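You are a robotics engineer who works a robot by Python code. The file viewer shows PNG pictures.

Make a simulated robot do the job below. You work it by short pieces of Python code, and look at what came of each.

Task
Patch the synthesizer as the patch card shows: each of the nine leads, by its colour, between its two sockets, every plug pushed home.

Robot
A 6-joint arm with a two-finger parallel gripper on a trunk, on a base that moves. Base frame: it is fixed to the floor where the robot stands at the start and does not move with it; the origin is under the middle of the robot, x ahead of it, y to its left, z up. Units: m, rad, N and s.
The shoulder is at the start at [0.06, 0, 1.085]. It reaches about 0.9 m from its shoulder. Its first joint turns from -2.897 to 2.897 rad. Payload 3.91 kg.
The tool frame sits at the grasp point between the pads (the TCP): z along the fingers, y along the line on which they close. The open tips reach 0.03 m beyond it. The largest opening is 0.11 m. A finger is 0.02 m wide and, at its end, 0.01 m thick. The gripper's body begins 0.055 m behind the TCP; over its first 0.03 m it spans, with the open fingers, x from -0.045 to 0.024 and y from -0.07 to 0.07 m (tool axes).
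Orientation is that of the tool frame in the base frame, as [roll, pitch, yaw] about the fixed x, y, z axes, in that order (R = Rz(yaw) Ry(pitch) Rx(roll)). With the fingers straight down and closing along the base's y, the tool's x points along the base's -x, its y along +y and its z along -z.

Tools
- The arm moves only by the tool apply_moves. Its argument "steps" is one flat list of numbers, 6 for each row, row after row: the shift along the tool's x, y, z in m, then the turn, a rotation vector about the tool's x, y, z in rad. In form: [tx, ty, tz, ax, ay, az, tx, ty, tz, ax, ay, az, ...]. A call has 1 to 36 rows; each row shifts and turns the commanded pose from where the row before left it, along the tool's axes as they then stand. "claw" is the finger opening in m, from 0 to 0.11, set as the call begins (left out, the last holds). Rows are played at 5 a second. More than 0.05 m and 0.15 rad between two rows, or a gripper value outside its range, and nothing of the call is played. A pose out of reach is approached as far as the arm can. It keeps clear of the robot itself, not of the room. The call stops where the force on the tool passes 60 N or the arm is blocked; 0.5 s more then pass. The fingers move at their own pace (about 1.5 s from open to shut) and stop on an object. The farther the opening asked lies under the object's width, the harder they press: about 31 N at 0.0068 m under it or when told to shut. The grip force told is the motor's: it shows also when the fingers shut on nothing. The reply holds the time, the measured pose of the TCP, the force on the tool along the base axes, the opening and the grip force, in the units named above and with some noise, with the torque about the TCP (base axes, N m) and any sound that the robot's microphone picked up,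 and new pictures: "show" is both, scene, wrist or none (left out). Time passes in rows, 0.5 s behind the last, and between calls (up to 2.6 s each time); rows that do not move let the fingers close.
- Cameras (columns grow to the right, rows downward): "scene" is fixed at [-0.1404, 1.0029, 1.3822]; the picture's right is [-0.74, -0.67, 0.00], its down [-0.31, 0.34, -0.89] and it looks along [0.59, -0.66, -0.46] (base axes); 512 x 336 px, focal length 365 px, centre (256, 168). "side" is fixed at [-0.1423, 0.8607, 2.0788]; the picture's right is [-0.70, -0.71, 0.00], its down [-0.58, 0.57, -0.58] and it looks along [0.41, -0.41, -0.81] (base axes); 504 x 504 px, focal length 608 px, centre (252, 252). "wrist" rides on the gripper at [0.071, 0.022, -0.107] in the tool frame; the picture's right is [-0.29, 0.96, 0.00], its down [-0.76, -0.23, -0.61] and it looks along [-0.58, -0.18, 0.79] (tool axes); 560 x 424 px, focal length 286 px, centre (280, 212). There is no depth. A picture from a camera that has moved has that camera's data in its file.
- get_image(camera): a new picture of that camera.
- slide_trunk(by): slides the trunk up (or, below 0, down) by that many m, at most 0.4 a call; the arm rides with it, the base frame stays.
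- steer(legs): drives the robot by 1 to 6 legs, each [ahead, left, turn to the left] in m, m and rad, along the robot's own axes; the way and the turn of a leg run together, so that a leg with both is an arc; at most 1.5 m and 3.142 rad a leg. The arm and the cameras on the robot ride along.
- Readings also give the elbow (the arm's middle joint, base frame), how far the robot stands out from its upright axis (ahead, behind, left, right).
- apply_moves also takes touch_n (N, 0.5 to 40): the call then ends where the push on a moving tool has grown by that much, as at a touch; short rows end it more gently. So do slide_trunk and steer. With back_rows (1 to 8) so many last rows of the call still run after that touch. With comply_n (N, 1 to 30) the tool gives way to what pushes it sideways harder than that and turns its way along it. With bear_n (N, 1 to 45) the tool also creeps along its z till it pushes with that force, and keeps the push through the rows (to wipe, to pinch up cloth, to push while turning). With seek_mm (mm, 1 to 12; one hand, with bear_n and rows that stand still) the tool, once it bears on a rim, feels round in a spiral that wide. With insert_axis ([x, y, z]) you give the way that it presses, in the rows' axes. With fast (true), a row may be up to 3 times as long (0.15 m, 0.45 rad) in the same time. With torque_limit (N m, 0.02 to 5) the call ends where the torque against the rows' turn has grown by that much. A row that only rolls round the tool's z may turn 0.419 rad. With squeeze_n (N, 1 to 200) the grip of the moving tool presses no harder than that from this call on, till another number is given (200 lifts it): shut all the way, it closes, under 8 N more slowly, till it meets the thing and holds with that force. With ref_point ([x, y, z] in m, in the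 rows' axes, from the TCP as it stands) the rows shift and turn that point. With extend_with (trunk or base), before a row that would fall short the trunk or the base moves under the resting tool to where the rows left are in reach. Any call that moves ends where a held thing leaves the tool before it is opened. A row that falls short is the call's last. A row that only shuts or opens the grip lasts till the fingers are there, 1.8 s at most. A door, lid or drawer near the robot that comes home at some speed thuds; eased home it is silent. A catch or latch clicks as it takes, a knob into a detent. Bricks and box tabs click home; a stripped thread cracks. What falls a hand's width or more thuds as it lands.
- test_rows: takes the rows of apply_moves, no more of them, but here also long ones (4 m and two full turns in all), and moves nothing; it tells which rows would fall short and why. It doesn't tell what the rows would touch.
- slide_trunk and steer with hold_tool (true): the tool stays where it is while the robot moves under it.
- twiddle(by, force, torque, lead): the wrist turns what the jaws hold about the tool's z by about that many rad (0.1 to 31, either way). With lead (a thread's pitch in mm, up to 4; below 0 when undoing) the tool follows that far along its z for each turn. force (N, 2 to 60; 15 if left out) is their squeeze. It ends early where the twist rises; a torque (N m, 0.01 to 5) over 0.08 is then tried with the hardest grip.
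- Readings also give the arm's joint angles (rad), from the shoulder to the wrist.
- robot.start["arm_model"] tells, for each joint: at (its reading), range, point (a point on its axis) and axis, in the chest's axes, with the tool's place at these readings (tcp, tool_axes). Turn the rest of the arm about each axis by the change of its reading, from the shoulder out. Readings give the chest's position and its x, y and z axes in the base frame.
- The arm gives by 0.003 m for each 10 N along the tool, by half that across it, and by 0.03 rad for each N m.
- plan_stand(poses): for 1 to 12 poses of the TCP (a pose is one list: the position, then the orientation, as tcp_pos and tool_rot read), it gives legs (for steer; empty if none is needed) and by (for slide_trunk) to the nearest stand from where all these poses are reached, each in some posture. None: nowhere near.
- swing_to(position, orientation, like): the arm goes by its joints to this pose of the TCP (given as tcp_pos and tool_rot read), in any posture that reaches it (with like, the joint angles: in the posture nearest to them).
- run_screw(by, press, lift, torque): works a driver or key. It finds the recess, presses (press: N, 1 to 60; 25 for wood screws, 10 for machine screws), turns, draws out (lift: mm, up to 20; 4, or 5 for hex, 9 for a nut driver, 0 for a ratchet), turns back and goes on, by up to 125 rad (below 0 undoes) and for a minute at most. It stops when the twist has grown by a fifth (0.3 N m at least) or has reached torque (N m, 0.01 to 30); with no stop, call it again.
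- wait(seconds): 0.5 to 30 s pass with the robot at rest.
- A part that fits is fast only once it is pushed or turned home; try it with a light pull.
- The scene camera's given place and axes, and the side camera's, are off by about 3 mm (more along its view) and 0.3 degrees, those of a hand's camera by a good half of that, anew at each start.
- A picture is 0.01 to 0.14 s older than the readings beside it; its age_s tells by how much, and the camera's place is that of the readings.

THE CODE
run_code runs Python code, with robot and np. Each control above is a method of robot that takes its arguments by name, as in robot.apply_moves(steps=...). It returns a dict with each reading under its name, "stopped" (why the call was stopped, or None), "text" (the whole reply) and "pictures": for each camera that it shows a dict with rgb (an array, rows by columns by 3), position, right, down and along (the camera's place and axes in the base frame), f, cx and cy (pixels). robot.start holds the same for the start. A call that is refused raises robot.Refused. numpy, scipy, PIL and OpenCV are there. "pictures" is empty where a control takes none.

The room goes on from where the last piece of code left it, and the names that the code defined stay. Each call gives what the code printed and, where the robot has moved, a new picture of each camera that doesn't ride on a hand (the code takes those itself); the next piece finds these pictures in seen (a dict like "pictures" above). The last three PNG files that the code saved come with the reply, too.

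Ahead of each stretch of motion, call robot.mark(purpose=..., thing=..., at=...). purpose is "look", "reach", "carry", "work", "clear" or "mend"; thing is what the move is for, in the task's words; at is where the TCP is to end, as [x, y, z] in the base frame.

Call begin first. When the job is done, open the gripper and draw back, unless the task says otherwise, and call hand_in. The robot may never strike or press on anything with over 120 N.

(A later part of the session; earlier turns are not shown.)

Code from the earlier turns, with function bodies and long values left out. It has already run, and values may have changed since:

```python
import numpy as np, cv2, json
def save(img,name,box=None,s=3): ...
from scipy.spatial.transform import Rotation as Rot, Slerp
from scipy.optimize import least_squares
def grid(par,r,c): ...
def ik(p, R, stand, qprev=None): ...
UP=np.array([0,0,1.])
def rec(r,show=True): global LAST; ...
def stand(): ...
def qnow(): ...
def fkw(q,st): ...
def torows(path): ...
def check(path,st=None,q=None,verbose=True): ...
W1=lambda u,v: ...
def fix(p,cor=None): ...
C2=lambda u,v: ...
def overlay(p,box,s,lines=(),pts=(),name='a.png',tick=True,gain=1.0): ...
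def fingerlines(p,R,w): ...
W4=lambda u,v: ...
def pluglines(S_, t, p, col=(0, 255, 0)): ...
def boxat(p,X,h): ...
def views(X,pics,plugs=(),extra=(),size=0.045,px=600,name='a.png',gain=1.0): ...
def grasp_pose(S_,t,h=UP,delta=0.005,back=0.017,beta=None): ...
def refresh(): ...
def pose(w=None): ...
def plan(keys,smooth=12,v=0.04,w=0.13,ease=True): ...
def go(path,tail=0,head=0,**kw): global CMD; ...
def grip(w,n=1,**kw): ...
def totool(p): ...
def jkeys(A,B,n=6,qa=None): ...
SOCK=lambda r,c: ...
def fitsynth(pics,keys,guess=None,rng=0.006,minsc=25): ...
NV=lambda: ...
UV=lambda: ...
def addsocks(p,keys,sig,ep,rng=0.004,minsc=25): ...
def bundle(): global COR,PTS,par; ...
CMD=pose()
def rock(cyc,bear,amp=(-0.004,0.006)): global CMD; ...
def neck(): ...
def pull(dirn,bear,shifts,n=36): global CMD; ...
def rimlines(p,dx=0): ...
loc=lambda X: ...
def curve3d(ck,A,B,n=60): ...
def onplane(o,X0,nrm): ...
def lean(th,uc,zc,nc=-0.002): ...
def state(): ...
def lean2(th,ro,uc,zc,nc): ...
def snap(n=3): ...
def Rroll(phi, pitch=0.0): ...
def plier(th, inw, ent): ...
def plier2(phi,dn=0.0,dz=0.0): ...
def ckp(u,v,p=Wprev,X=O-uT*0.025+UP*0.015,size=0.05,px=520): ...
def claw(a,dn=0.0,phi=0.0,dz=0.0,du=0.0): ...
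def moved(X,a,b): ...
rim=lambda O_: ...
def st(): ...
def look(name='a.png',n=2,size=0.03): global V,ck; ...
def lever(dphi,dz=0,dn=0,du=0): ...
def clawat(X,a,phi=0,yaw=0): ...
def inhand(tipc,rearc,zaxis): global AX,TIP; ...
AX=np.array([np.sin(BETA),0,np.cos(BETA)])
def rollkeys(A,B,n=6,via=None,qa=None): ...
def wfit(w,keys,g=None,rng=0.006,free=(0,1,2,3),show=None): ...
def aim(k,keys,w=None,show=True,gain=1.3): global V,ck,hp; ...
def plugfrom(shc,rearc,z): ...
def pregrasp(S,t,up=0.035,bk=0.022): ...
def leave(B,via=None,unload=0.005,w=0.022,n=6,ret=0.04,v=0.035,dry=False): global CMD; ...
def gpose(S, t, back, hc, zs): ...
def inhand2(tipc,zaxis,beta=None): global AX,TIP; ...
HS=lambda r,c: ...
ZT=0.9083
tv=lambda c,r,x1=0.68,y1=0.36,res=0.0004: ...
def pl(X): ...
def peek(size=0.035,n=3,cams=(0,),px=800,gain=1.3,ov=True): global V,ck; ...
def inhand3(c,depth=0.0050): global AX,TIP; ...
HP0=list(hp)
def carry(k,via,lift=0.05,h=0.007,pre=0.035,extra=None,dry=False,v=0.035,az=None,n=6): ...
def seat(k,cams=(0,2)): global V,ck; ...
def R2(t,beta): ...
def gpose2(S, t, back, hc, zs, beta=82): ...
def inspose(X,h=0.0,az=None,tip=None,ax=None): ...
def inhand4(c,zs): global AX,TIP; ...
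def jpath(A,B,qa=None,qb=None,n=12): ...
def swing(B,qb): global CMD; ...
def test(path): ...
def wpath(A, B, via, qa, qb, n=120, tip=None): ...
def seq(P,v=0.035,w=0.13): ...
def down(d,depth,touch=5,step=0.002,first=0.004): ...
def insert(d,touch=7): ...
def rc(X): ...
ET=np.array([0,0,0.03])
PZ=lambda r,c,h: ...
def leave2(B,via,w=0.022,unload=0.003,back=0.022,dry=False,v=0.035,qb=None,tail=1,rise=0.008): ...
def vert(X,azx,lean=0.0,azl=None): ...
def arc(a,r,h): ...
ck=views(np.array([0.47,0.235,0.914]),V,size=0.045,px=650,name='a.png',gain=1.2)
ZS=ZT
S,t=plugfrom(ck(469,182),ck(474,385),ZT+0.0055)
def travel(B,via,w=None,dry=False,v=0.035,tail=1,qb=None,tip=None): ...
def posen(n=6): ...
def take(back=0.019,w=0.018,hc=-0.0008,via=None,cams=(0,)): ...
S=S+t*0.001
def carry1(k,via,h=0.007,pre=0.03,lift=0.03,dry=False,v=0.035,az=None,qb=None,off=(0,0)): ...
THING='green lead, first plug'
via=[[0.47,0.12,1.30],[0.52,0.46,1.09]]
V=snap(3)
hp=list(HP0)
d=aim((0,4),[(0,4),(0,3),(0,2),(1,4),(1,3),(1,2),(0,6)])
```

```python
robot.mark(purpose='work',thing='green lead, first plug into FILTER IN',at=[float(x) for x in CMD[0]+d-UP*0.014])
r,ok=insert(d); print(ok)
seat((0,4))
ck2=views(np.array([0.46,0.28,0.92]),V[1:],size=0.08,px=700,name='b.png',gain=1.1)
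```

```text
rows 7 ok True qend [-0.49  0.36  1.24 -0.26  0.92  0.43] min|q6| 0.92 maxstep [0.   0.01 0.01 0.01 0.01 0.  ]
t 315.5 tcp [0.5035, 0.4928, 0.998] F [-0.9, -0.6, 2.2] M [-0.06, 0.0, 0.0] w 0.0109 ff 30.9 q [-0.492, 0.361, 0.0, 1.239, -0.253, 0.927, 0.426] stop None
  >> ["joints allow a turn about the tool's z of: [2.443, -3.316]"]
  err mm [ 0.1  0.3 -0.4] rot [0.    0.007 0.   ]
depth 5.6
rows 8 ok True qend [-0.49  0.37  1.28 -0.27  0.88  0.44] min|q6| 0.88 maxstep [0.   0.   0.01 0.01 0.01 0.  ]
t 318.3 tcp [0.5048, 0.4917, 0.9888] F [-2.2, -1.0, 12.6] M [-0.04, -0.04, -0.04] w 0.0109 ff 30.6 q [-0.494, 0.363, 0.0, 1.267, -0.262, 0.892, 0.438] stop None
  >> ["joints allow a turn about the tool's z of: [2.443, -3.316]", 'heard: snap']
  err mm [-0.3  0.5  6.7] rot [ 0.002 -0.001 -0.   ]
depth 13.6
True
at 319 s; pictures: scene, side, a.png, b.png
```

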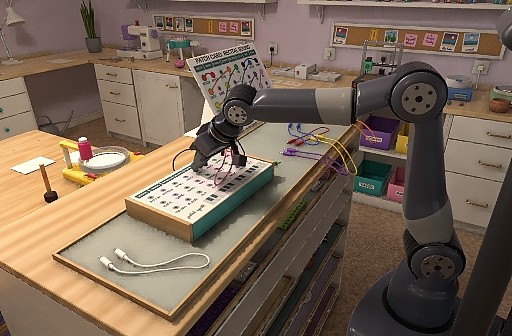

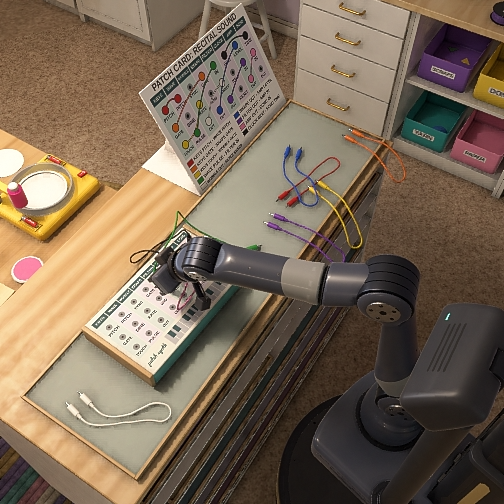

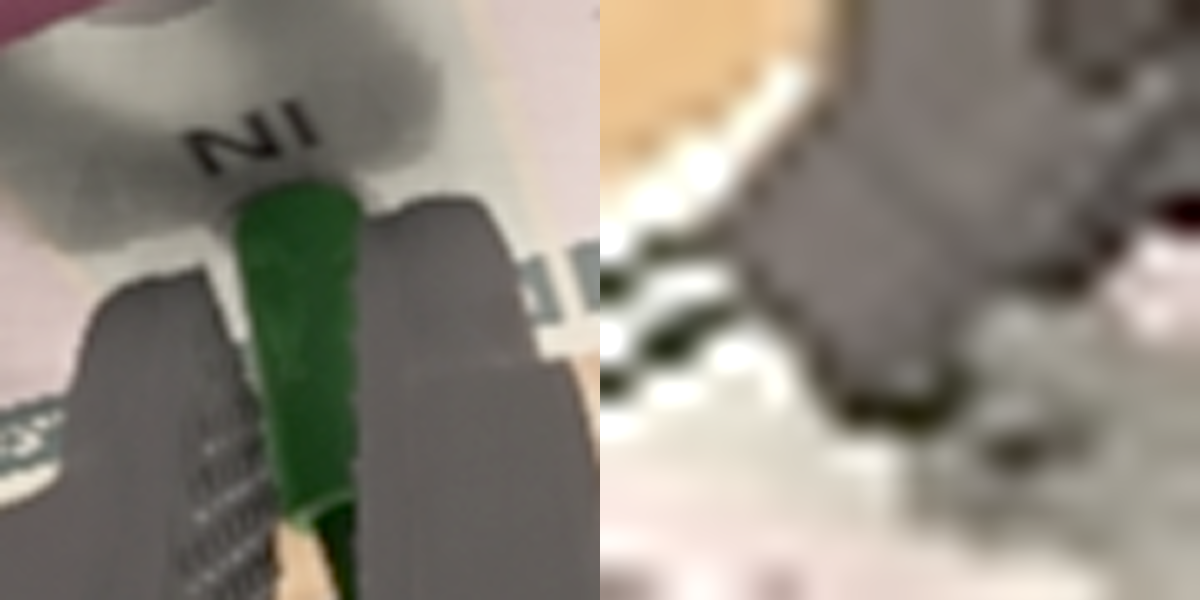

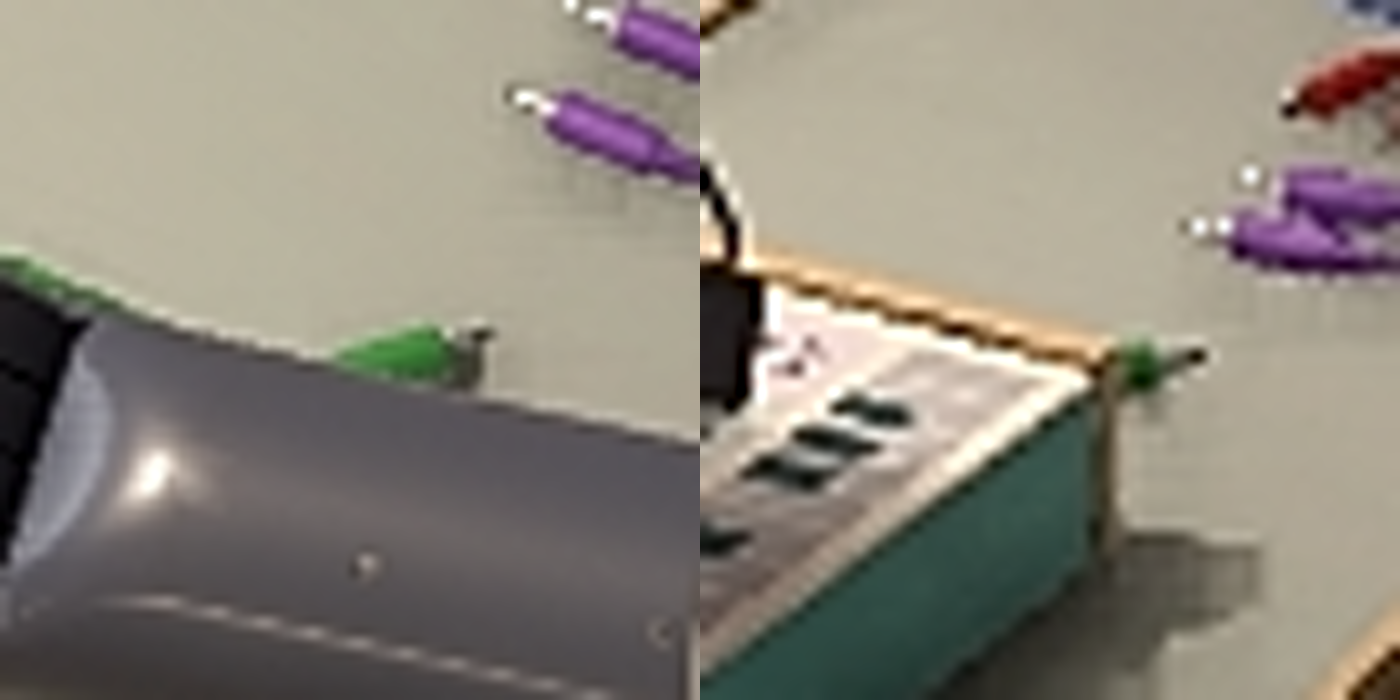

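```python
ZS=ZT
S,t=plugfrom(ck2(493,332),ck2(350,370),ZT+0.0052); S=S-t*0.0135
def leave1(B,via,w=0.022,unload=0.005,ret=0.04,dry=False,v=0.035,qb=None,tail=1,dirn=(0.75,0.45)):
    p0,R0=CMD; p1=p0+UP*unload
    A=(p1+(-R0[:,2]*dirn[0]+UP*dirn[1])*ret,R0); st_=stand(); qa=ik(*A,st_,qnow())
    if qb is None: qb=min(ik(*B,st_),key=lambda q:np.abs(q-qa).sum())
    P=[(p1+(A[0]-p1)*f,R0) for f in np.linspace(0,1,8)[:-1]]+wpath(A,B,via,qa,qb,tip=ET)
    path=[CMD,(p0+UP*unload*0.55,R0),(p1,R0)]+seq(P,v=v)
    if dry:
        Q=check(path)
        if Q is not None: print(np.round(Q[::2,2:],2).T)
        print([rc(p+R@ET).tolist() for p,R in path[::2]]); return path
    return go(path,tail=tail,claw=w)
B=gpose2(S,t,0.015,0.045,ZT,beta=84)
via=[[0.48,0.47,1.12],[0.46,0.28,1.12]]
path=leave1(B,via,dry=True)
robot.mark(purpose='reach',thing='green lead, second plug',at=[float(x) for x in gpose2(S,t,0.015,0.0,ZT,beta=84)[0]])
r=leave1(B,via,w=0.02)
peek(cams=(0,1),size=0.045)
save(V[0]['rgb'],'w.png',None,2)
ck2=views(SOCK(1,6)+UP*0.015,V[1:],size=0.17,px=750,name='b.png',gain=1.1)
```

```text
S [0.4447 0.2493 0.9135] az -116.6 len 34.5
rows 24 ok True qend [-0.07  0.47  1.01 -0.09  1.71  2.1 ] min|q6| 0.89 maxstep [0.03 0.05 0.04 0.01 0.08 0.1 ]
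[[ 1.27  1.27  1.25  1.18  1.14  1.1   1.08  1.06  1.05  1.04  1.03  1.02  1.01]
 [-0.26 -0.26 -0.26 -0.24 -0.22 -0.2  -0.19 -0.17 -0.15 -0.13 -0.12 -0.1  -0.09]
 [ 0.89  0.89  0.93  1.05  1.14  1.22  1.3   1.37  1.45  1.52  1.6   1.67  1.71]
 [ 0.44  0.44  0.43  0.54  0.74  0.93  1.12  1.3   1.47  1.65  1.82  1.99  2.1 ]]
[[0.0, 4.0, 4.9], [0.0, 4.0, 9.9], [0.2, 4.0, 25.5], [0.7, 4.2, 74.3], [1.0, 4.7, 103.9], [1.3, 5.4, 122.4], [1.6, 6.2, 130.6], [1.9, 7.0, 129.1], [2.1, 7.8, 118.2], [2.3, 8.5, 98.1], [2.5, 9.0, 68.4], [2.6, 9.3, 28.5], [2.6, 9.4, -0.6]]
rows 24 ok True qend [-0.07  0.47  1.01 -0.09  1.71  2.1 ] min|q6| 0.89 maxstep [0.03 0.05 0.04 0.01 0.08 0.1 ]
t 323.8 tcp [0.462, 0.2812, 0.9823] F [0.3, -0.1, 0.4] M [-0.02, -0.02, -0.03] w 0.0198 ff 0.0 q [-0.072, 0.469, 0.0, 1.016, -0.089, 1.716, 2.094] stop None
  >> ["joints allow a turn about the tool's z of: [0.873, -5.061]"]
  err mm [ 1.7  0.2 -1.6] rot [0.002 0.006 0.003]
corner [-10.3   1.3  45.5]
at 324 s; pictures: scene, side, a.png, w.png, b.png
```

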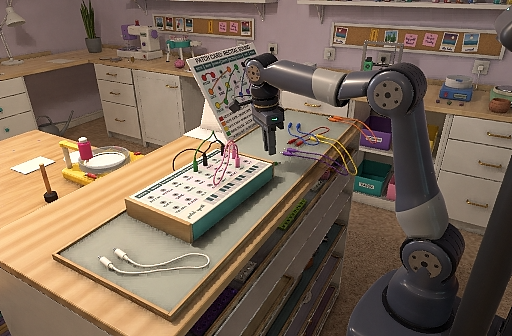

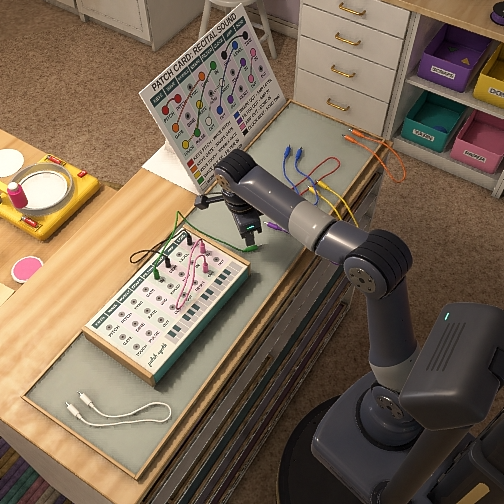

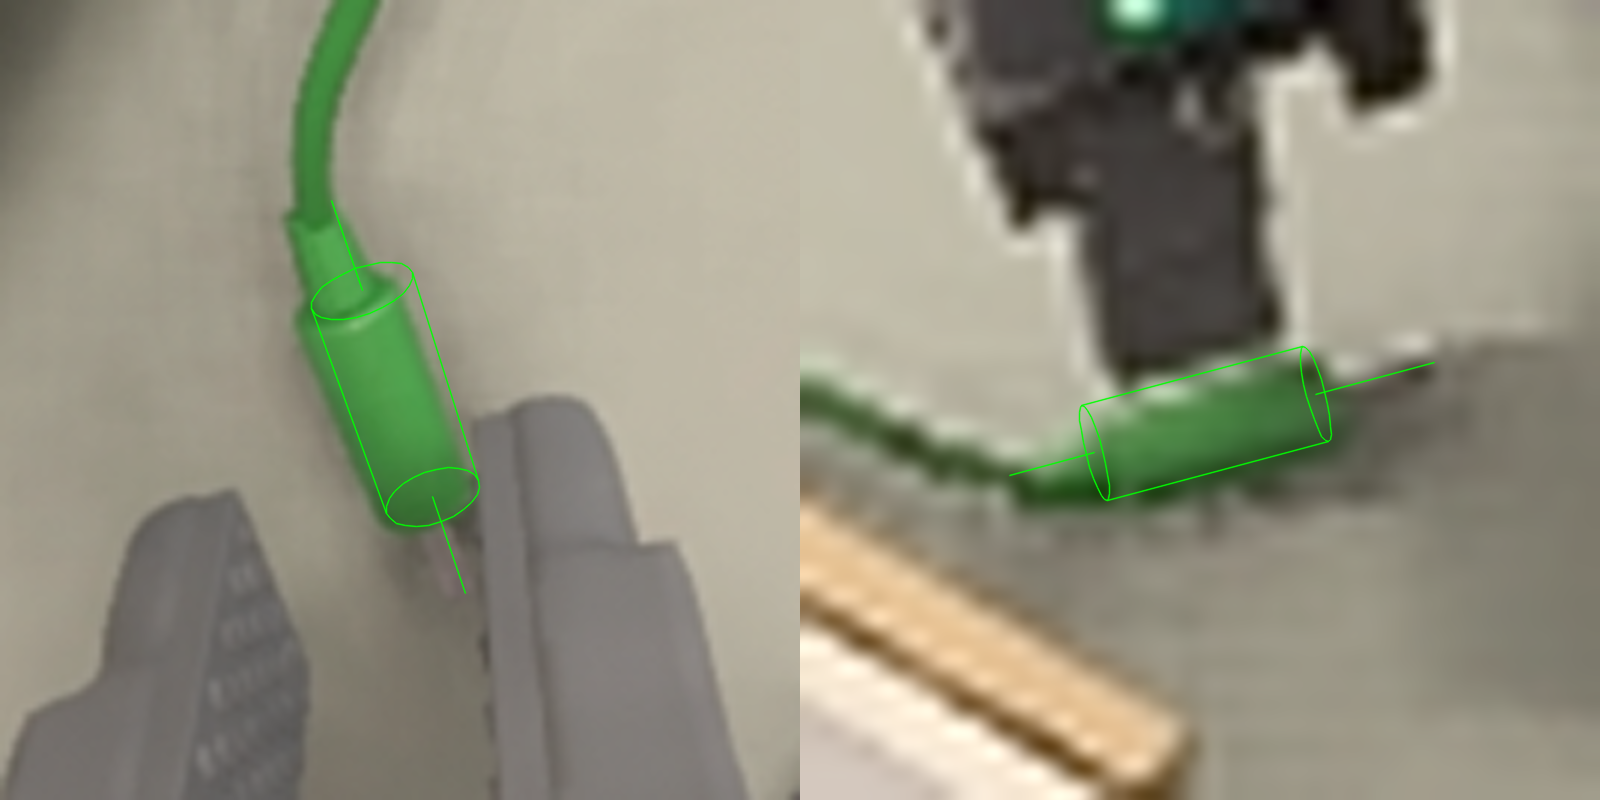

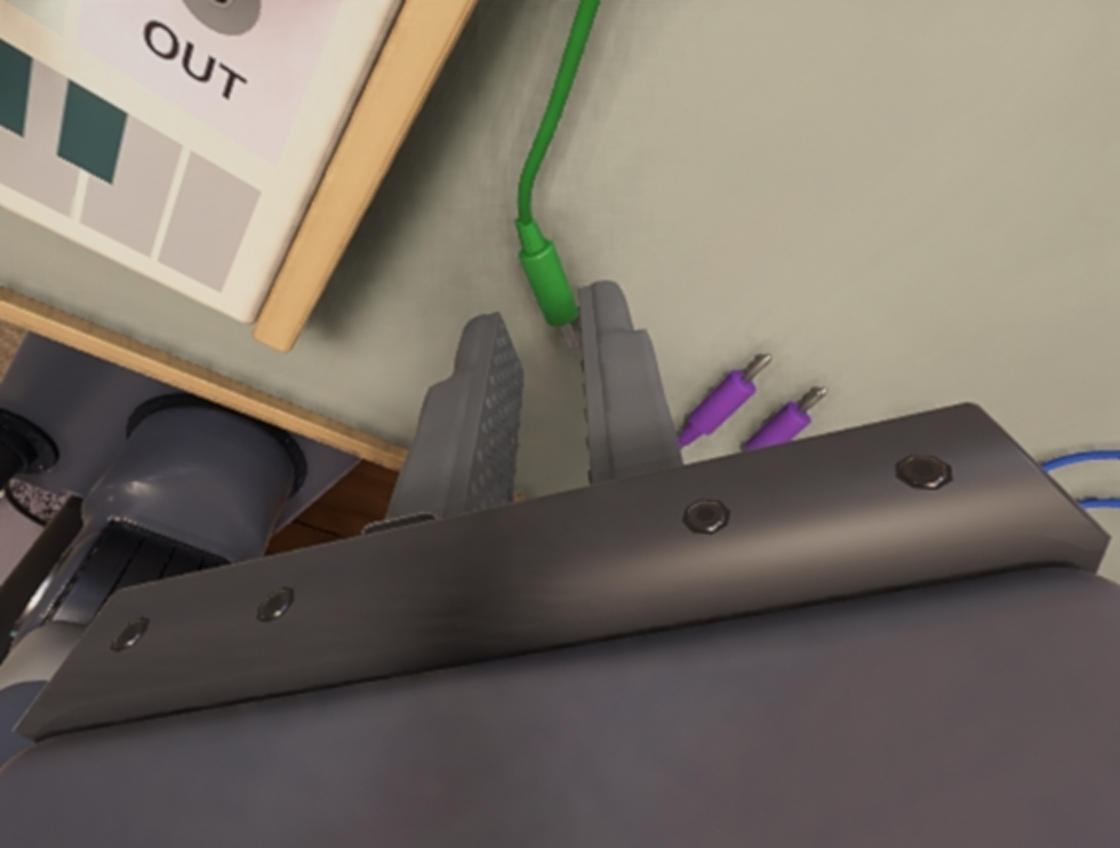

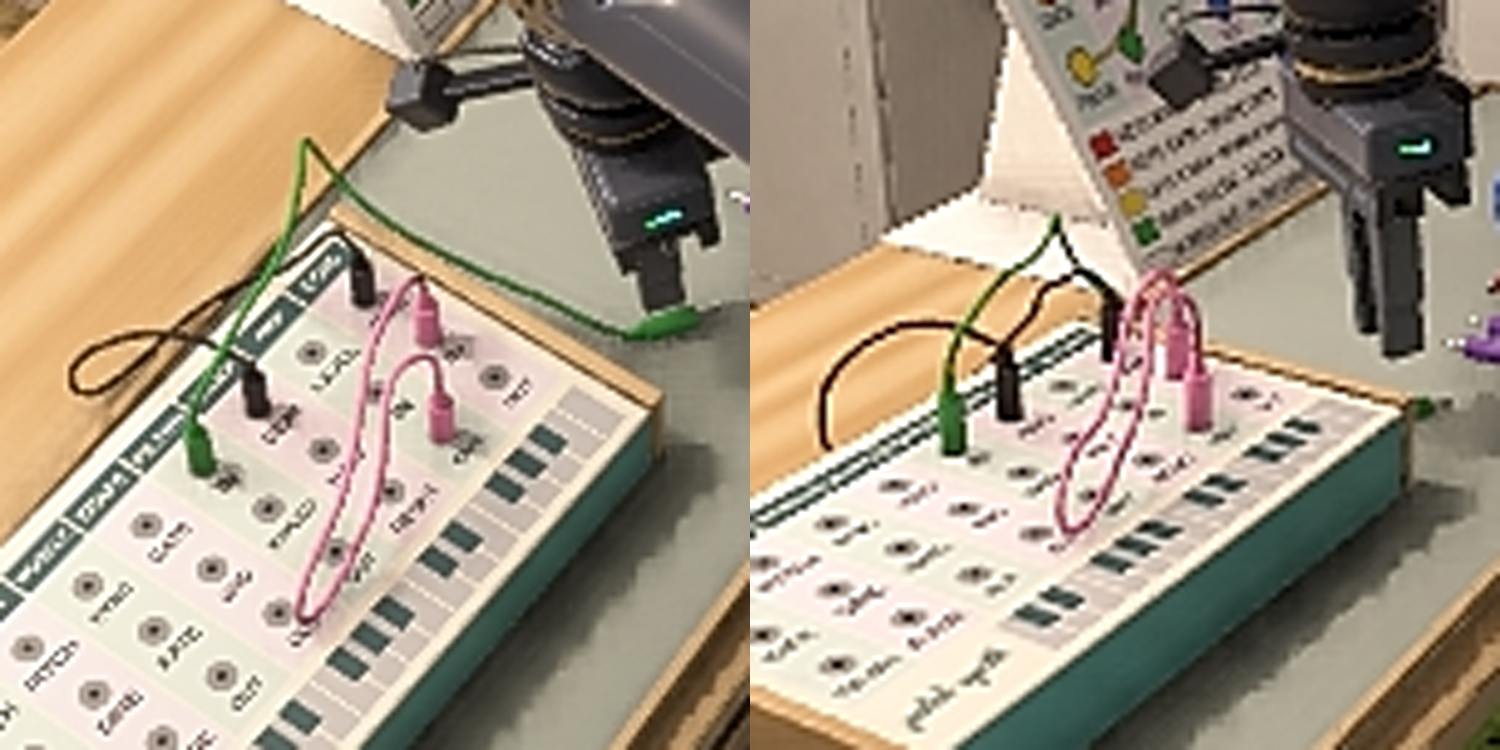

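```python
def take2(back=0.0155,w=0.018,hc=-0.0005,beta=84,cams=(0,),via=None):
    e=pose(V[0])[0]-CMD[0]; print('offset',np.round(e*1000,1)); e=e*[0.6,0.6,0.5]
    G=gpose2(S,t,back,hc,ZS,beta=beta); G=(G[0]+G[1][:,1]*0.001-e,G[1])
    keys=[(G[0]+UP*0.016,G[1])] if via is None else [(G[0]+v,G[1]) for v in via]
    r=go(plan(keys+[G],smooth=2,v=0.011),tail=0,claw=w)
    r=grip(0.0,1)
    peek(cams=cams,ov=False)
S,t=plugfrom(ck(423,505),ck(345,305),ZT+0.0052)
take2()
```

```text
S [0.4492 0.2613 0.9135] az -114.8 len 25.8
offset [ 1.7  0.2 -1.6]
rows 6 ok True qend [-0.06  0.46  1.16 -0.09  1.58  2.07] min|q6| 1.58 maxstep [0.   0.01 0.03 0.   0.03 0.01]
t 325.4 tcp [0.4576, 0.278, 0.9382] F [-0.2, -2.0, 3.6] M [-0.05, -0.07, 0.0] w 0.0175 ff 0.9 q [-0.066, 0.466, 0.0, 1.15, -0.093, 1.583, 2.073] stop None
  >> ["joints allow a turn about the tool's z of: [0.873, -5.061]"]
  err mm [ 0.6 -0.4  0.5] rot [-0.001  0.008  0.002]
t 325.9 tcp [0.4579, 0.2778, 0.9381] F [1.6, 0.0, 4.6] M [-0.05, -0.07, 0.03] w 0.0107 ff 30.5 q [-0.066, 0.466, 0.0, 1.15, -0.094, 1.581, 2.073] stop None
  >> ['mean force: [1.11, -1.06, 3.93]', "joints allow a turn about the tool's z of: [0.873, -5.061]"]
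corner [-4.1  1.2  2.9]
at 326 s; pictures: scene, side, a.png
```

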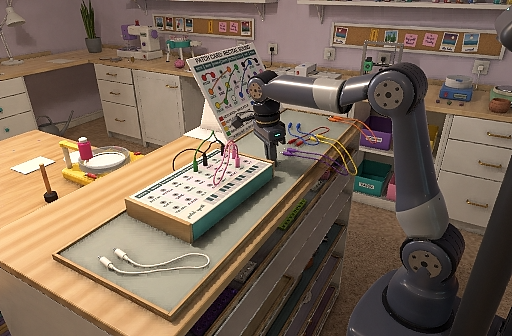

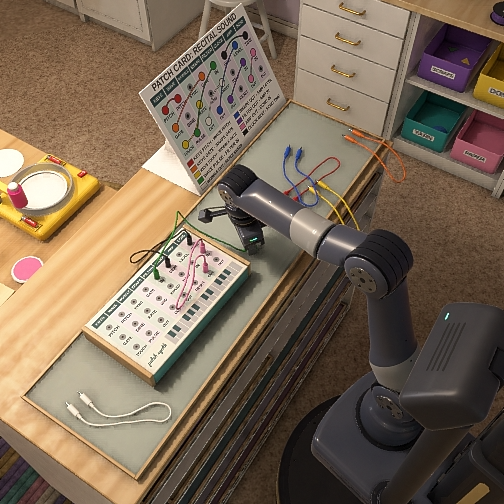

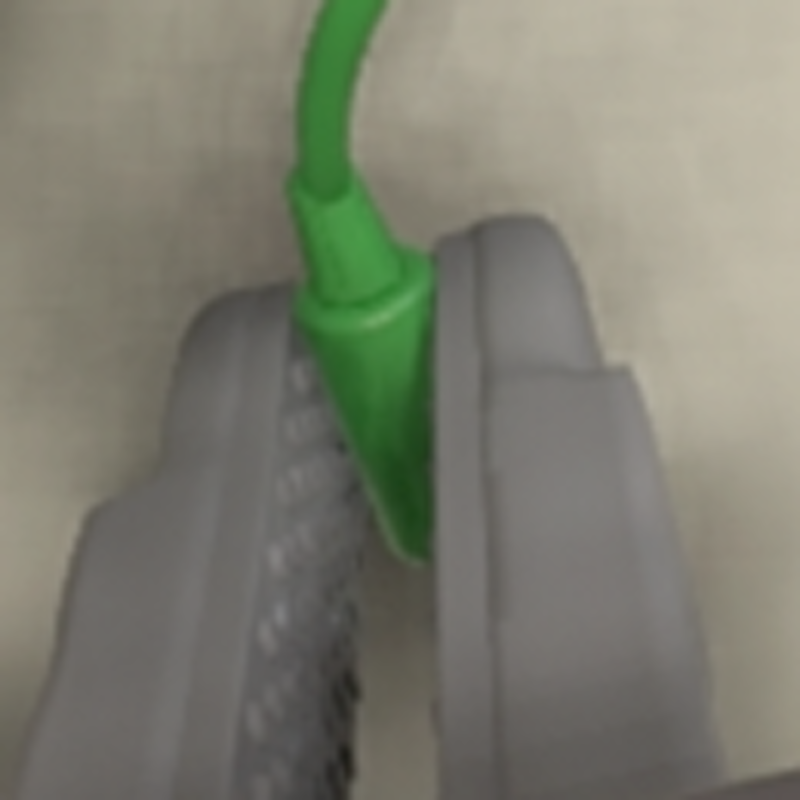

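```python
inhand4(ck(368,290),ZT)
THING='green lead, second plug'
via=[[0.45,0.27,1.27],[0.31,0.48,1.22],[0.33,0.60,1.03]]
path=carry1((2,1),via,dry=True,h=0.006,pre=0.02,off=(-0.008,0)); test(path)
print(np.round([min((p+R@np.array([x,y,-0.055]))[2] for x,y in[(-.045,0),(-.02,.07),(-.02,-.07)]) for p,R in path[::2]],3))
```

```text
rear [ 9.2 -0.6 25.1] TIP [-30.   -1.   29.4] beta -83.7 beyond low edge 19.9
rows 23 ok True qend [-0.96  0.3   1.78  1.24 -0.85  2.16] min|q6| 0.05 maxstep [0.11 0.12 0.09 0.1  0.17 0.05]
[[ 1.15  1.09  1.13  1.18  1.27  1.39  1.56  1.74  1.88  1.93  1.87  1.77]
 [-0.09 -0.07 -0.    0.08  0.18  0.3   0.45  0.62  0.8   0.99  1.18  1.28]
 [ 1.58  1.62  1.5   1.35  1.17  0.95  0.69  0.38  0.05 -0.28 -0.63 -0.85]
 [ 2.07  2.07  2.07  2.07  2.07  2.07  2.07  2.07  2.08  2.08  2.08  2.12]]
[[0.442 0.248 0.913]
 [0.442 0.249 0.962]
 [0.441 0.258 1.02 ]
 [0.434 0.274 1.073]
 [0.423 0.301 1.12 ]
 [0.405 0.339 1.154]
 [0.384 0.391 1.166]
 [0.364 0.456 1.15 ]
 [0.355 0.517 1.108]
 [0.364 0.563 1.055]
 [0.393 0.59  1.003]
 [0.425 0.594 0.971]]
would fall short: row 12, 13, 14, 15, 16, 17, 18, 19, 22 (row 12: the arm would meet the robot's body; short by 0.004 m and 0.017 rad; another posture of the arm reaches the last pose; with extend_with the robot looks for a place from which the rows are in reach)
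[0.996 1.042 1.085 1.122 1.149 1.164 1.162 1.141 1.099 1.046 0.997 0.966]
at 326 s; pictures: scene, side
```

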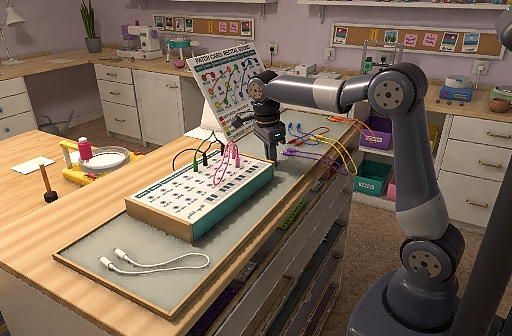

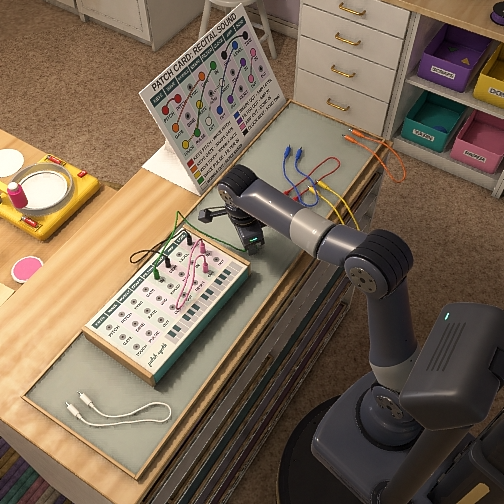

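```python
print(np.round(check(path)[:,:2],2).T)
via=[[0.48,0.28,1.23],[0.43,0.52,1.17],[0.37,0.62,1.03]]
path=carry1((2,1),via,dry=True,h=0.006,pre=0.02,off=(-0.008,0)); print(np.round(check(path)[:,:2],2).T); r=test(path)
```

```text
rows 23 ok True qend [-0.96  0.3   1.78  1.24 -0.85  2.16] min|q6| 0.05 maxstep [0.11 0.12 0.09 0.1  0.17 0.05]
[[-0.07 -0.06 -0.06 -0.05 -0.04 -0.04 -0.03 -0.04 -0.05 -0.06 -0.09 -0.14 -0.2  -0.28 -0.39 -0.5  -0.61 -0.71 -0.8  -0.88 -0.93 -0.96 -0.97 -0.96]
 [ 0.47  0.45  0.4   0.32  0.24  0.16  0.09  0.02 -0.06 -0.12 -0.19 -0.25 -0.3  -0.33 -0.34 -0.33 -0.28 -0.22 -0.13 -0.02  0.1   0.2   0.27  0.3 ]]
rows 22 ok True qend [-0.96  0.3   1.78  1.24 -0.85  2.16] min|q6| 0.03 maxstep [0.11 0.08 0.09 0.12 0.21 0.04]
[[ 1.15  1.08  1.11  1.15  1.23  1.34  1.49  1.66  1.78  1.84  1.79  1.78]
 [-0.09 -0.07  0.    0.09  0.19  0.32  0.48  0.66  0.85  1.07  1.26  1.24]
 [ 1.58  1.63  1.49  1.34  1.15  0.92  0.64  0.31 -0.03 -0.43 -0.77 -0.85]
 [ 2.07  2.07  2.07  2.07  2.07  2.07  2.07  2.07  2.08  2.08  2.08  2.16]]
[[0.442 0.248 0.913]
 [0.444 0.25  0.959]
 [0.45  0.261 1.011]
 [0.453 0.282 1.059]
 [0.454 0.315 1.1  ]
 [0.449 0.362 1.127]
 [0.439 0.423 1.135]
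 [0.423 0.492 1.116]
 [0.409 0.55  1.078]
 [0.404 0.59  1.025]
 [0.416 0.596 0.987]
 [0.43  0.595 0.96 ]]
rows 22 ok True qend [-0.96  0.3   1.78  1.24 -0.85  2.16] min|q6| 0.03 maxstep [0.11 0.08 0.09 0.12 0.21 0.04]
[[-0.07 -0.06 -0.06 -0.05 -0.05 -0.04 -0.05 -0.06 -0.07 -0.09 -0.13 -0.18 -0.24 -0.32 -0.42 -0.52 -0.63 -0.73 -0.84 -0.91 -0.96 -0.97 -0.96]
 [ 0.47  0.45  0.41  0.34  0.27  0.21  0.15  0.09  0.04 -0.01 -0.06 -0.09 -0.12 -0.14 -0.13 -0.11 -0.08 -0.02  0.06  0.14  0.21  0.27  0.3 ]]
would fall short: row 16, 17, 18, 19, 20, 21 (row 16: the arm can't take that pose from this posture; short by 0.008 m and 0.017 rad; another posture of the arm reaches the last pose; with extend_with the robot looks for a place from which the rows are in reach)
at 326 s; pictures: scene, side
```

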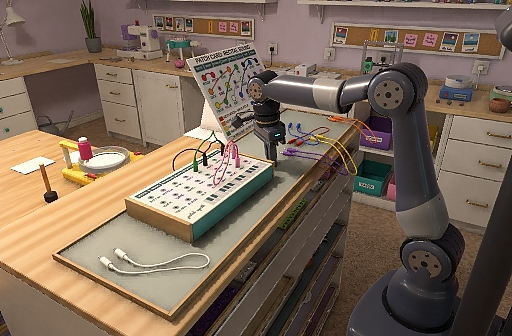

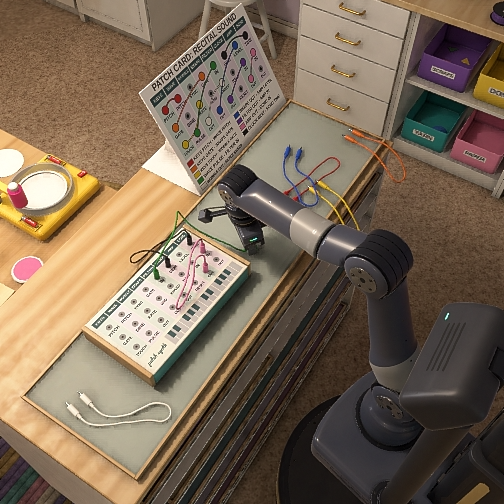

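```python
def okpath(P,vs=(0.035,0.033,0.031,0.037,0.029,0.039,0.027),pre=(),verbose=True):
    for v in vs:
        for w in (0.13,0.12,0.14,0.11):
            path=list(pre)+seq(P,v=v,w=w); Q=check(path,verbose=False)
            if Q is None or len(path)>37: continue
            if np.abs(Q[:,4]).min()<0.05: continue
            r=robot.test_rows(steps=[float(x) for x in torows(path).ravel()])
            if 'every row is in reach' in r['text']: return path
            if verbose: print(v,w,r['text'][:110])
    return None
def carryP(k,via,h=0.007,pre=0.03,lift=0.03,az=None,qb=None,off=(0,0)):
    E=inspose(grid(HP0,*k),h,az=az); B1=(E[0]+UP*pre+NV()*off[0]+UV()*off[1],E[1]); st_=stand()
    A=(CMD[0]+UP*lift,CMD[1]); qa=ik(*A,st_,qnow())
    if qb is None: qb=min(ik(*B1,st_),key=lambda q:np.abs(q-qa).sum())
    return [(CMD[0]+UP*lift*f,CMD[1]) for f in np.linspace(0,1,8)[:-1]]+wpath(A,B1,via,qa,qb)+[(B1[0]+(E[0]-B1[0])*f,E[1]) for f in np.linspace(0,1,12)[1:]]
P=carryP((2,1),via,h=0.006,pre=0.02,off=(-0.008,0))
path=okpath(P); print(path is not None and np.round(check(path)[:,4],2))
```

```text
0.035 0.12 would fall short: row 17, 18, 19, 20, 21, 22 (row 17: the arm can't take that pose from this posture; short by
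0.035 0.11 would fall short: row 18, 19, 20, 21, 22, 23 (row 18: the arm can't take that pose from this posture; short by
0.033 0.12 would fall short: row 17 (row 17: joint 6 at its end (1 is at the shoulder); short by 0.013 m and 0.035 rad; a
0.031 0.13 would fall short: row 17, 18, 19, 20, 21, 22 (row 17: the arm can't take that pose from this posture; short by
0.031 0.14 would fall short: row 16 (row 16: joint 6 at its end (1 is at the shoulder); short by 0.007 m and 0.017 rad; a
0.037 0.12 would fall short: row 17, 18, 19, 20, 21, 22 (row 17: the arm can't take that pose from this posture; short by
0.037 0.14 would fall short: row 15, 16, 17, 18 (row 15: the arm can't take that pose from this posture; short by 0.029 m
0.037 0.11 would fall short: row 18, 19, 20, 21, 22, 23 (row 18: the arm can't take that pose from this posture; short by
0.029 0.13 would fall short: row 17, 18, 19, 20, 21, 22 (row 17: the arm can't take that pose from this posture; short by
0.029 0.14 would fall short: row 17, 18, 19, 20, 21, 22 (row 17: the arm can't take that pose from this posture; short by
0.039 0.14 would fall short: row 15, 16, 17, 18, 19 (row 15: the arm can't take that pose from this posture; short by 0.0
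0.039 0.11 would fall short: row 18, 19, 20, 21, 22, 23 (row 18: joint 6 at its end (1 is at the shoulder); short by 0.01
False
at 326 s; pictures: scene, side
```

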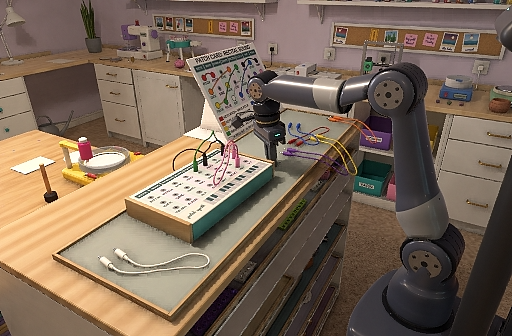

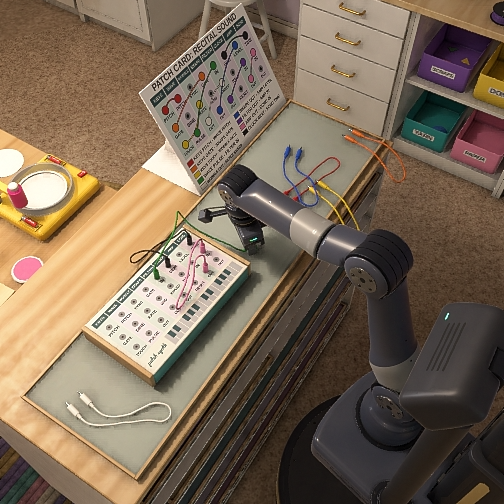

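```python
def wpath(A,B,via,qa,qb,n=120,tip=None):
    tip=TIP if tip is None else tip; st=stand(); a=A[0]+A[1]@tip; b=B[0]+B[1]@tip; out=[]; q=qa.copy()
    pts=[a]+[np.array(v,float) for v in via]+[b]; fs=np.linspace(0,1,n+1); g5=fs.copy(); g6=fs.copy()
    if qa[4]*qb[4]<0:
        fc=qa[4]/(qa[4]-qb[4]); wd=WD/abs(qa[4]-qb[4])
        rate=1-np.exp(-((fs-fc)/wd)**4); g5=np.concatenate([[0],np.cumsum(0.5*(rate[1:]+rate[:-1]))]); g5/=g5[-1]
    for f,f5 in zip(fs,g5):
        Pz=list(pts)
        while len(Pz)>1: Pz=[(1-f)*u+f*v for u,v in zip(Pz[:-1],Pz[1:])]
        w=qa[3:]+(qb[3:]-qa[3:])*np.array([f5,f,f5])
        def res(x):
            p,R=fkw(np.concatenate([x,w]),st); return p+R@tip-Pz[0]
        q=np.concatenate([least_squares(res,q[:3]).x,w]); out.append(fkw(q,st))
    out[0]=A; out[-1]=B
    return out
WD=0.35
P=carryP((2,1),via,h=0.006,pre=0.02,off=(-0.008,0))
path=okpath(P); print(path is not None and np.round(check(path)[:,[1,3,4,5]],2).T)
print(LAST['text'][-330:]); p_,R_=fkw(qnow(),stand()); print(p_-pose()[0],Rot.from_matrix(R_@pose()[1].T).as_rotvec())
```

```text
0.035 0.13 would fall short: row 17, 18, 19, 20, 21, 22 (row 17: the arm can't take that pose from this posture; short by
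0.035 0.14 would fall short: row 16, 17, 18, 19, 20, 21 (row 16: the arm can't take that pose from this posture; short by
0.033 0.13 would fall short: row 17, 18 (row 17: the arm can't take that pose from this posture; short by 0.022 m and 0.0
rows 22 ok True qend [-0.96  0.3   1.78  1.24 -0.85  2.16] min|q6| 0.07 maxstep [0.11 0.08 0.08 0.13 0.21 0.04]
[[ 0.47  0.45  0.41  0.33  0.26  0.2   0.13  0.07  0.02 -0.03 -0.07 -0.11 -0.13 -0.14 -0.13 -0.1  -0.07 -0.01  0.07  0.14  0.22  0.28  0.3 ]
 [-0.09 -0.09 -0.06 -0.01  0.04  0.1   0.17  0.24  0.32  0.41  0.51  0.61  0.72  0.84  0.9   0.91  0.91  0.92  1.01  1.14  1.25  1.27  1.24]
 [ 1.58  1.62  1.62  1.56  1.48  1.4   1.31  1.21  1.11  0.99  0.86  0.72  0.57  0.4   0.25  0.09 -0.07 -0.24 -0.45 -0.63 -0.78 -0.85 -0.85]
 [ 2.07  2.07  2.07  2.07  2.07  2.07  2.07  2.07  2.07  2.07  2.07  2.07  2.07  2.08  2.08  2.08  2.08  2.08  2.08  2.08  2.08  2.12  2.16]]
 0.2731, 1.1887]
joints allow a turn about the tool's z of: [0.873, -5.061]
trunk travel left (down, up): [-0.29, 0.3]
robot x, y, heading: [-0.0604, 0.2622, 0.006]
stands out: [0.601, 0.296, 0.296, 0.296]
chest position: [-0.0619, 0.2647, 0.8491]
chest axes: [[1.0, 0.003, -0.0006], [-0.003, 1.0, -0.0005], [0.0006, 0.0005, 1.0]]
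[ 0.0002  0.0009 -0.0011] [-0.0003 -0.0011 -0.0003]
at 326 s; pictures: scene, side
```

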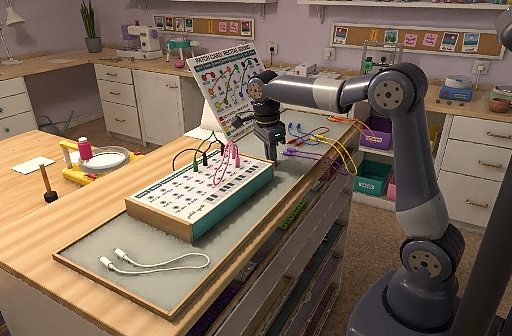

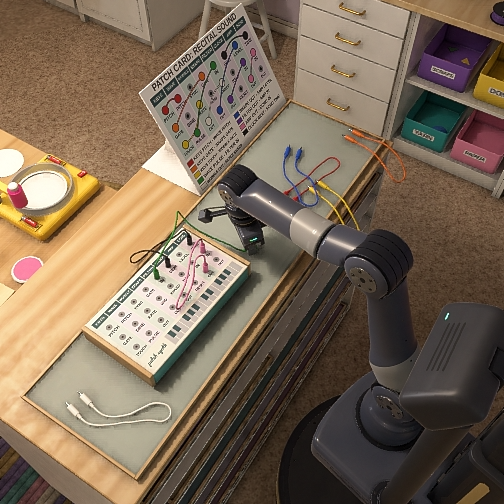

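```python
def seq(P,v=0.035,w=0.13,slow=2.2):
    Pp=np.array([p for p,R in P]); RR=Rot.from_matrix([R for p,R in P]); st_=stand()
    q6=np.array([(lambda s:9 if s is None else abs(s[0][4]))(ik(p,R,st_)) for p,R in P])
    d=np.maximum(np.linalg.norm(np.diff(Pp,axis=0),axis=1)/v,(RR[:-1].inv()*RR[1:]).magnitude()/w)+1e-9
    d*=1+(slow-1)*np.exp(-(q6[1:]/0.3)**2)
    s=np.concatenate([[0],np.cumsum(d)]); Tt=s[-1]; n=max(1,int(np.ceil(Tt+1.3))); wt=np.ones(n)
    if n>=3: wt[0]=0.5; wt[-1]=0.35
    if n>=6: wt[-2]=0.85
    ss=np.concatenate([[0],np.cumsum(wt)])/wt.sum()*Tt; ss[-1]=Tt
    Po=np.stack([np.interp(ss,s,Pp[:,i]) for i in range(3)],1); Ro=Slerp(s,RR)(ss).as_matrix()
    return list(zip(Po,Ro))
for slow in (2.2,3.5):
  for v in (0.035,0.033,0.031,0.029):
    path=seq(P,v=v,slow=slow); Q=check(path,verbose=False)
    r=robot.test_rows(steps=[float(x) for x in torows(path).ravel()]); print(slow,v,len(path),np.abs(Q[:,4]).min().round(3),r['text'][:100])
```

```text
2.2 0.035 28 0.024 every row is in reach
2.2 0.033 28 0.029 every row is in reach
2.2 0.031 29 0.015 every row is in reach
2.2 0.029 30 0.011 every row is in reach
3.5 0.035 32 0.006 every row is in reach
3.5 0.033 32 0.01 every row is in reach
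3.5 0.031 33 0.016 every row is in reach
3.5 0.029 34 0.003 every row is in reach
at 326 s; pictures: scene, side
```

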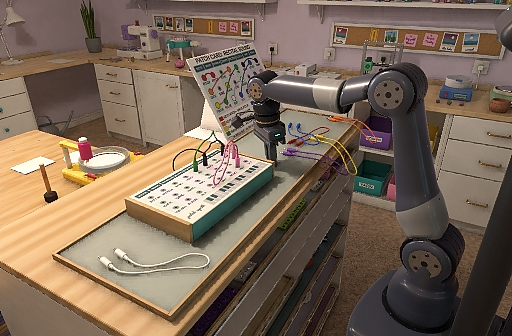

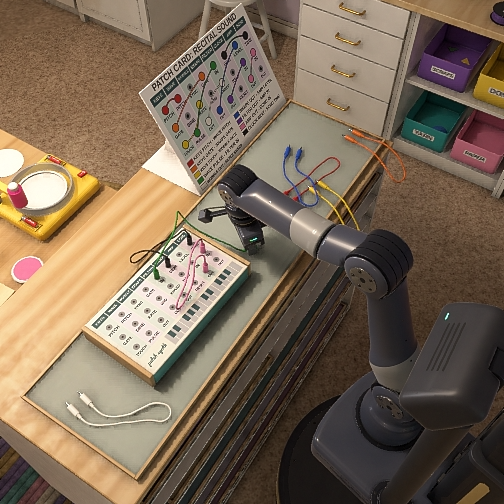

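```python
def run(path,tail=2,**kw):
    r=robot.test_rows(steps=[float(x) for x in torows(path).ravel()]) if len(path)<=37 else test(path)
    assert 'every row is in reach' in r['text'], r['text']
    return go(path,tail=tail,**kw)
def aim2(k,keys,n=5):
    global V,ck
    V=snap(n); d=aim(k,keys,show=False); p_,R_=pose(V[0]); H=grid(hp,*k)
    ck=views(H+UP*0.005,V[1:],size=0.025,px=600,name='a.png',gain=0.8,plugs=[(p_+R_@(TIP-AX*0.0135),R_@AX)],extra=[([H,H+UP*0.002],(255,0,0))])
    save(V[0]['rgb'],'w.png',None,2); return d
robot.mark(purpose='carry',thing=THING,at=[float(x) for x in P[-1][0]])
r=run(seq(P))
hp=[0.4839,0.5100,0.9548,0.161,0.038,0.038]
d=aim2((2,1),[(2,0),(2,2),(1,2),(0,2),(0,3),(1,3),(0,0),(0,1),(1,0)])
ck2=views(SOCK(1,3.5)+UP*0.03,V[1:],size=0.2,px=750,name='b.png',gain=1.1)
```

```text
rows 27 ok True qend [-0.96  0.3   1.78  1.24 -0.85  2.16] min|q6| 0.02 maxstep [0.09 0.07 0.08 0.11 0.17 0.04]
t 331.8 tcp [0.4064, 0.5905, 0.9927] F [-0.6, 0.4, -0.1] M [0.0, 0.02, 0.01] w 0.0108 ff 30.7 q [-0.951, 0.304, 0.0, 1.777, 1.241, -0.845, 2.162] stop None
  >> ['mean force: [0.63, 0.4, -0.23]', "joints allow a turn about the tool's z of: [0.873, -5.061]"]
  err mm [1.1 0.9 0.4] rot [-0.001  0.005  0.003]
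[((2, 0), 3, [0.3, 2.8]), ((2, 2), 55, [-1.1, 0.3]), ((1, 2), 29, [0.5, -1.1]), ((0, 2), 50, [0.0, -0.2]), ((0, 3), 57, [0.3, -0.1]), ((1, 3), 61, [-0.3, 0.4]), ((0, 0), 30, [-5.1, 1.3]), ((0, 1), 8, [-0.3, -1.1]), ((1, 0), 32, [6.8, -1.9])]
[0.4822 0.5089 0.9554 0.1577 0.038  0.038 ]
hole-tip n,u,z [-0.72  0.81 -4.86] axis [-0.005 -0.   ]
at 332 s; pictures: scene, side, a.png, w.png, b.png
```

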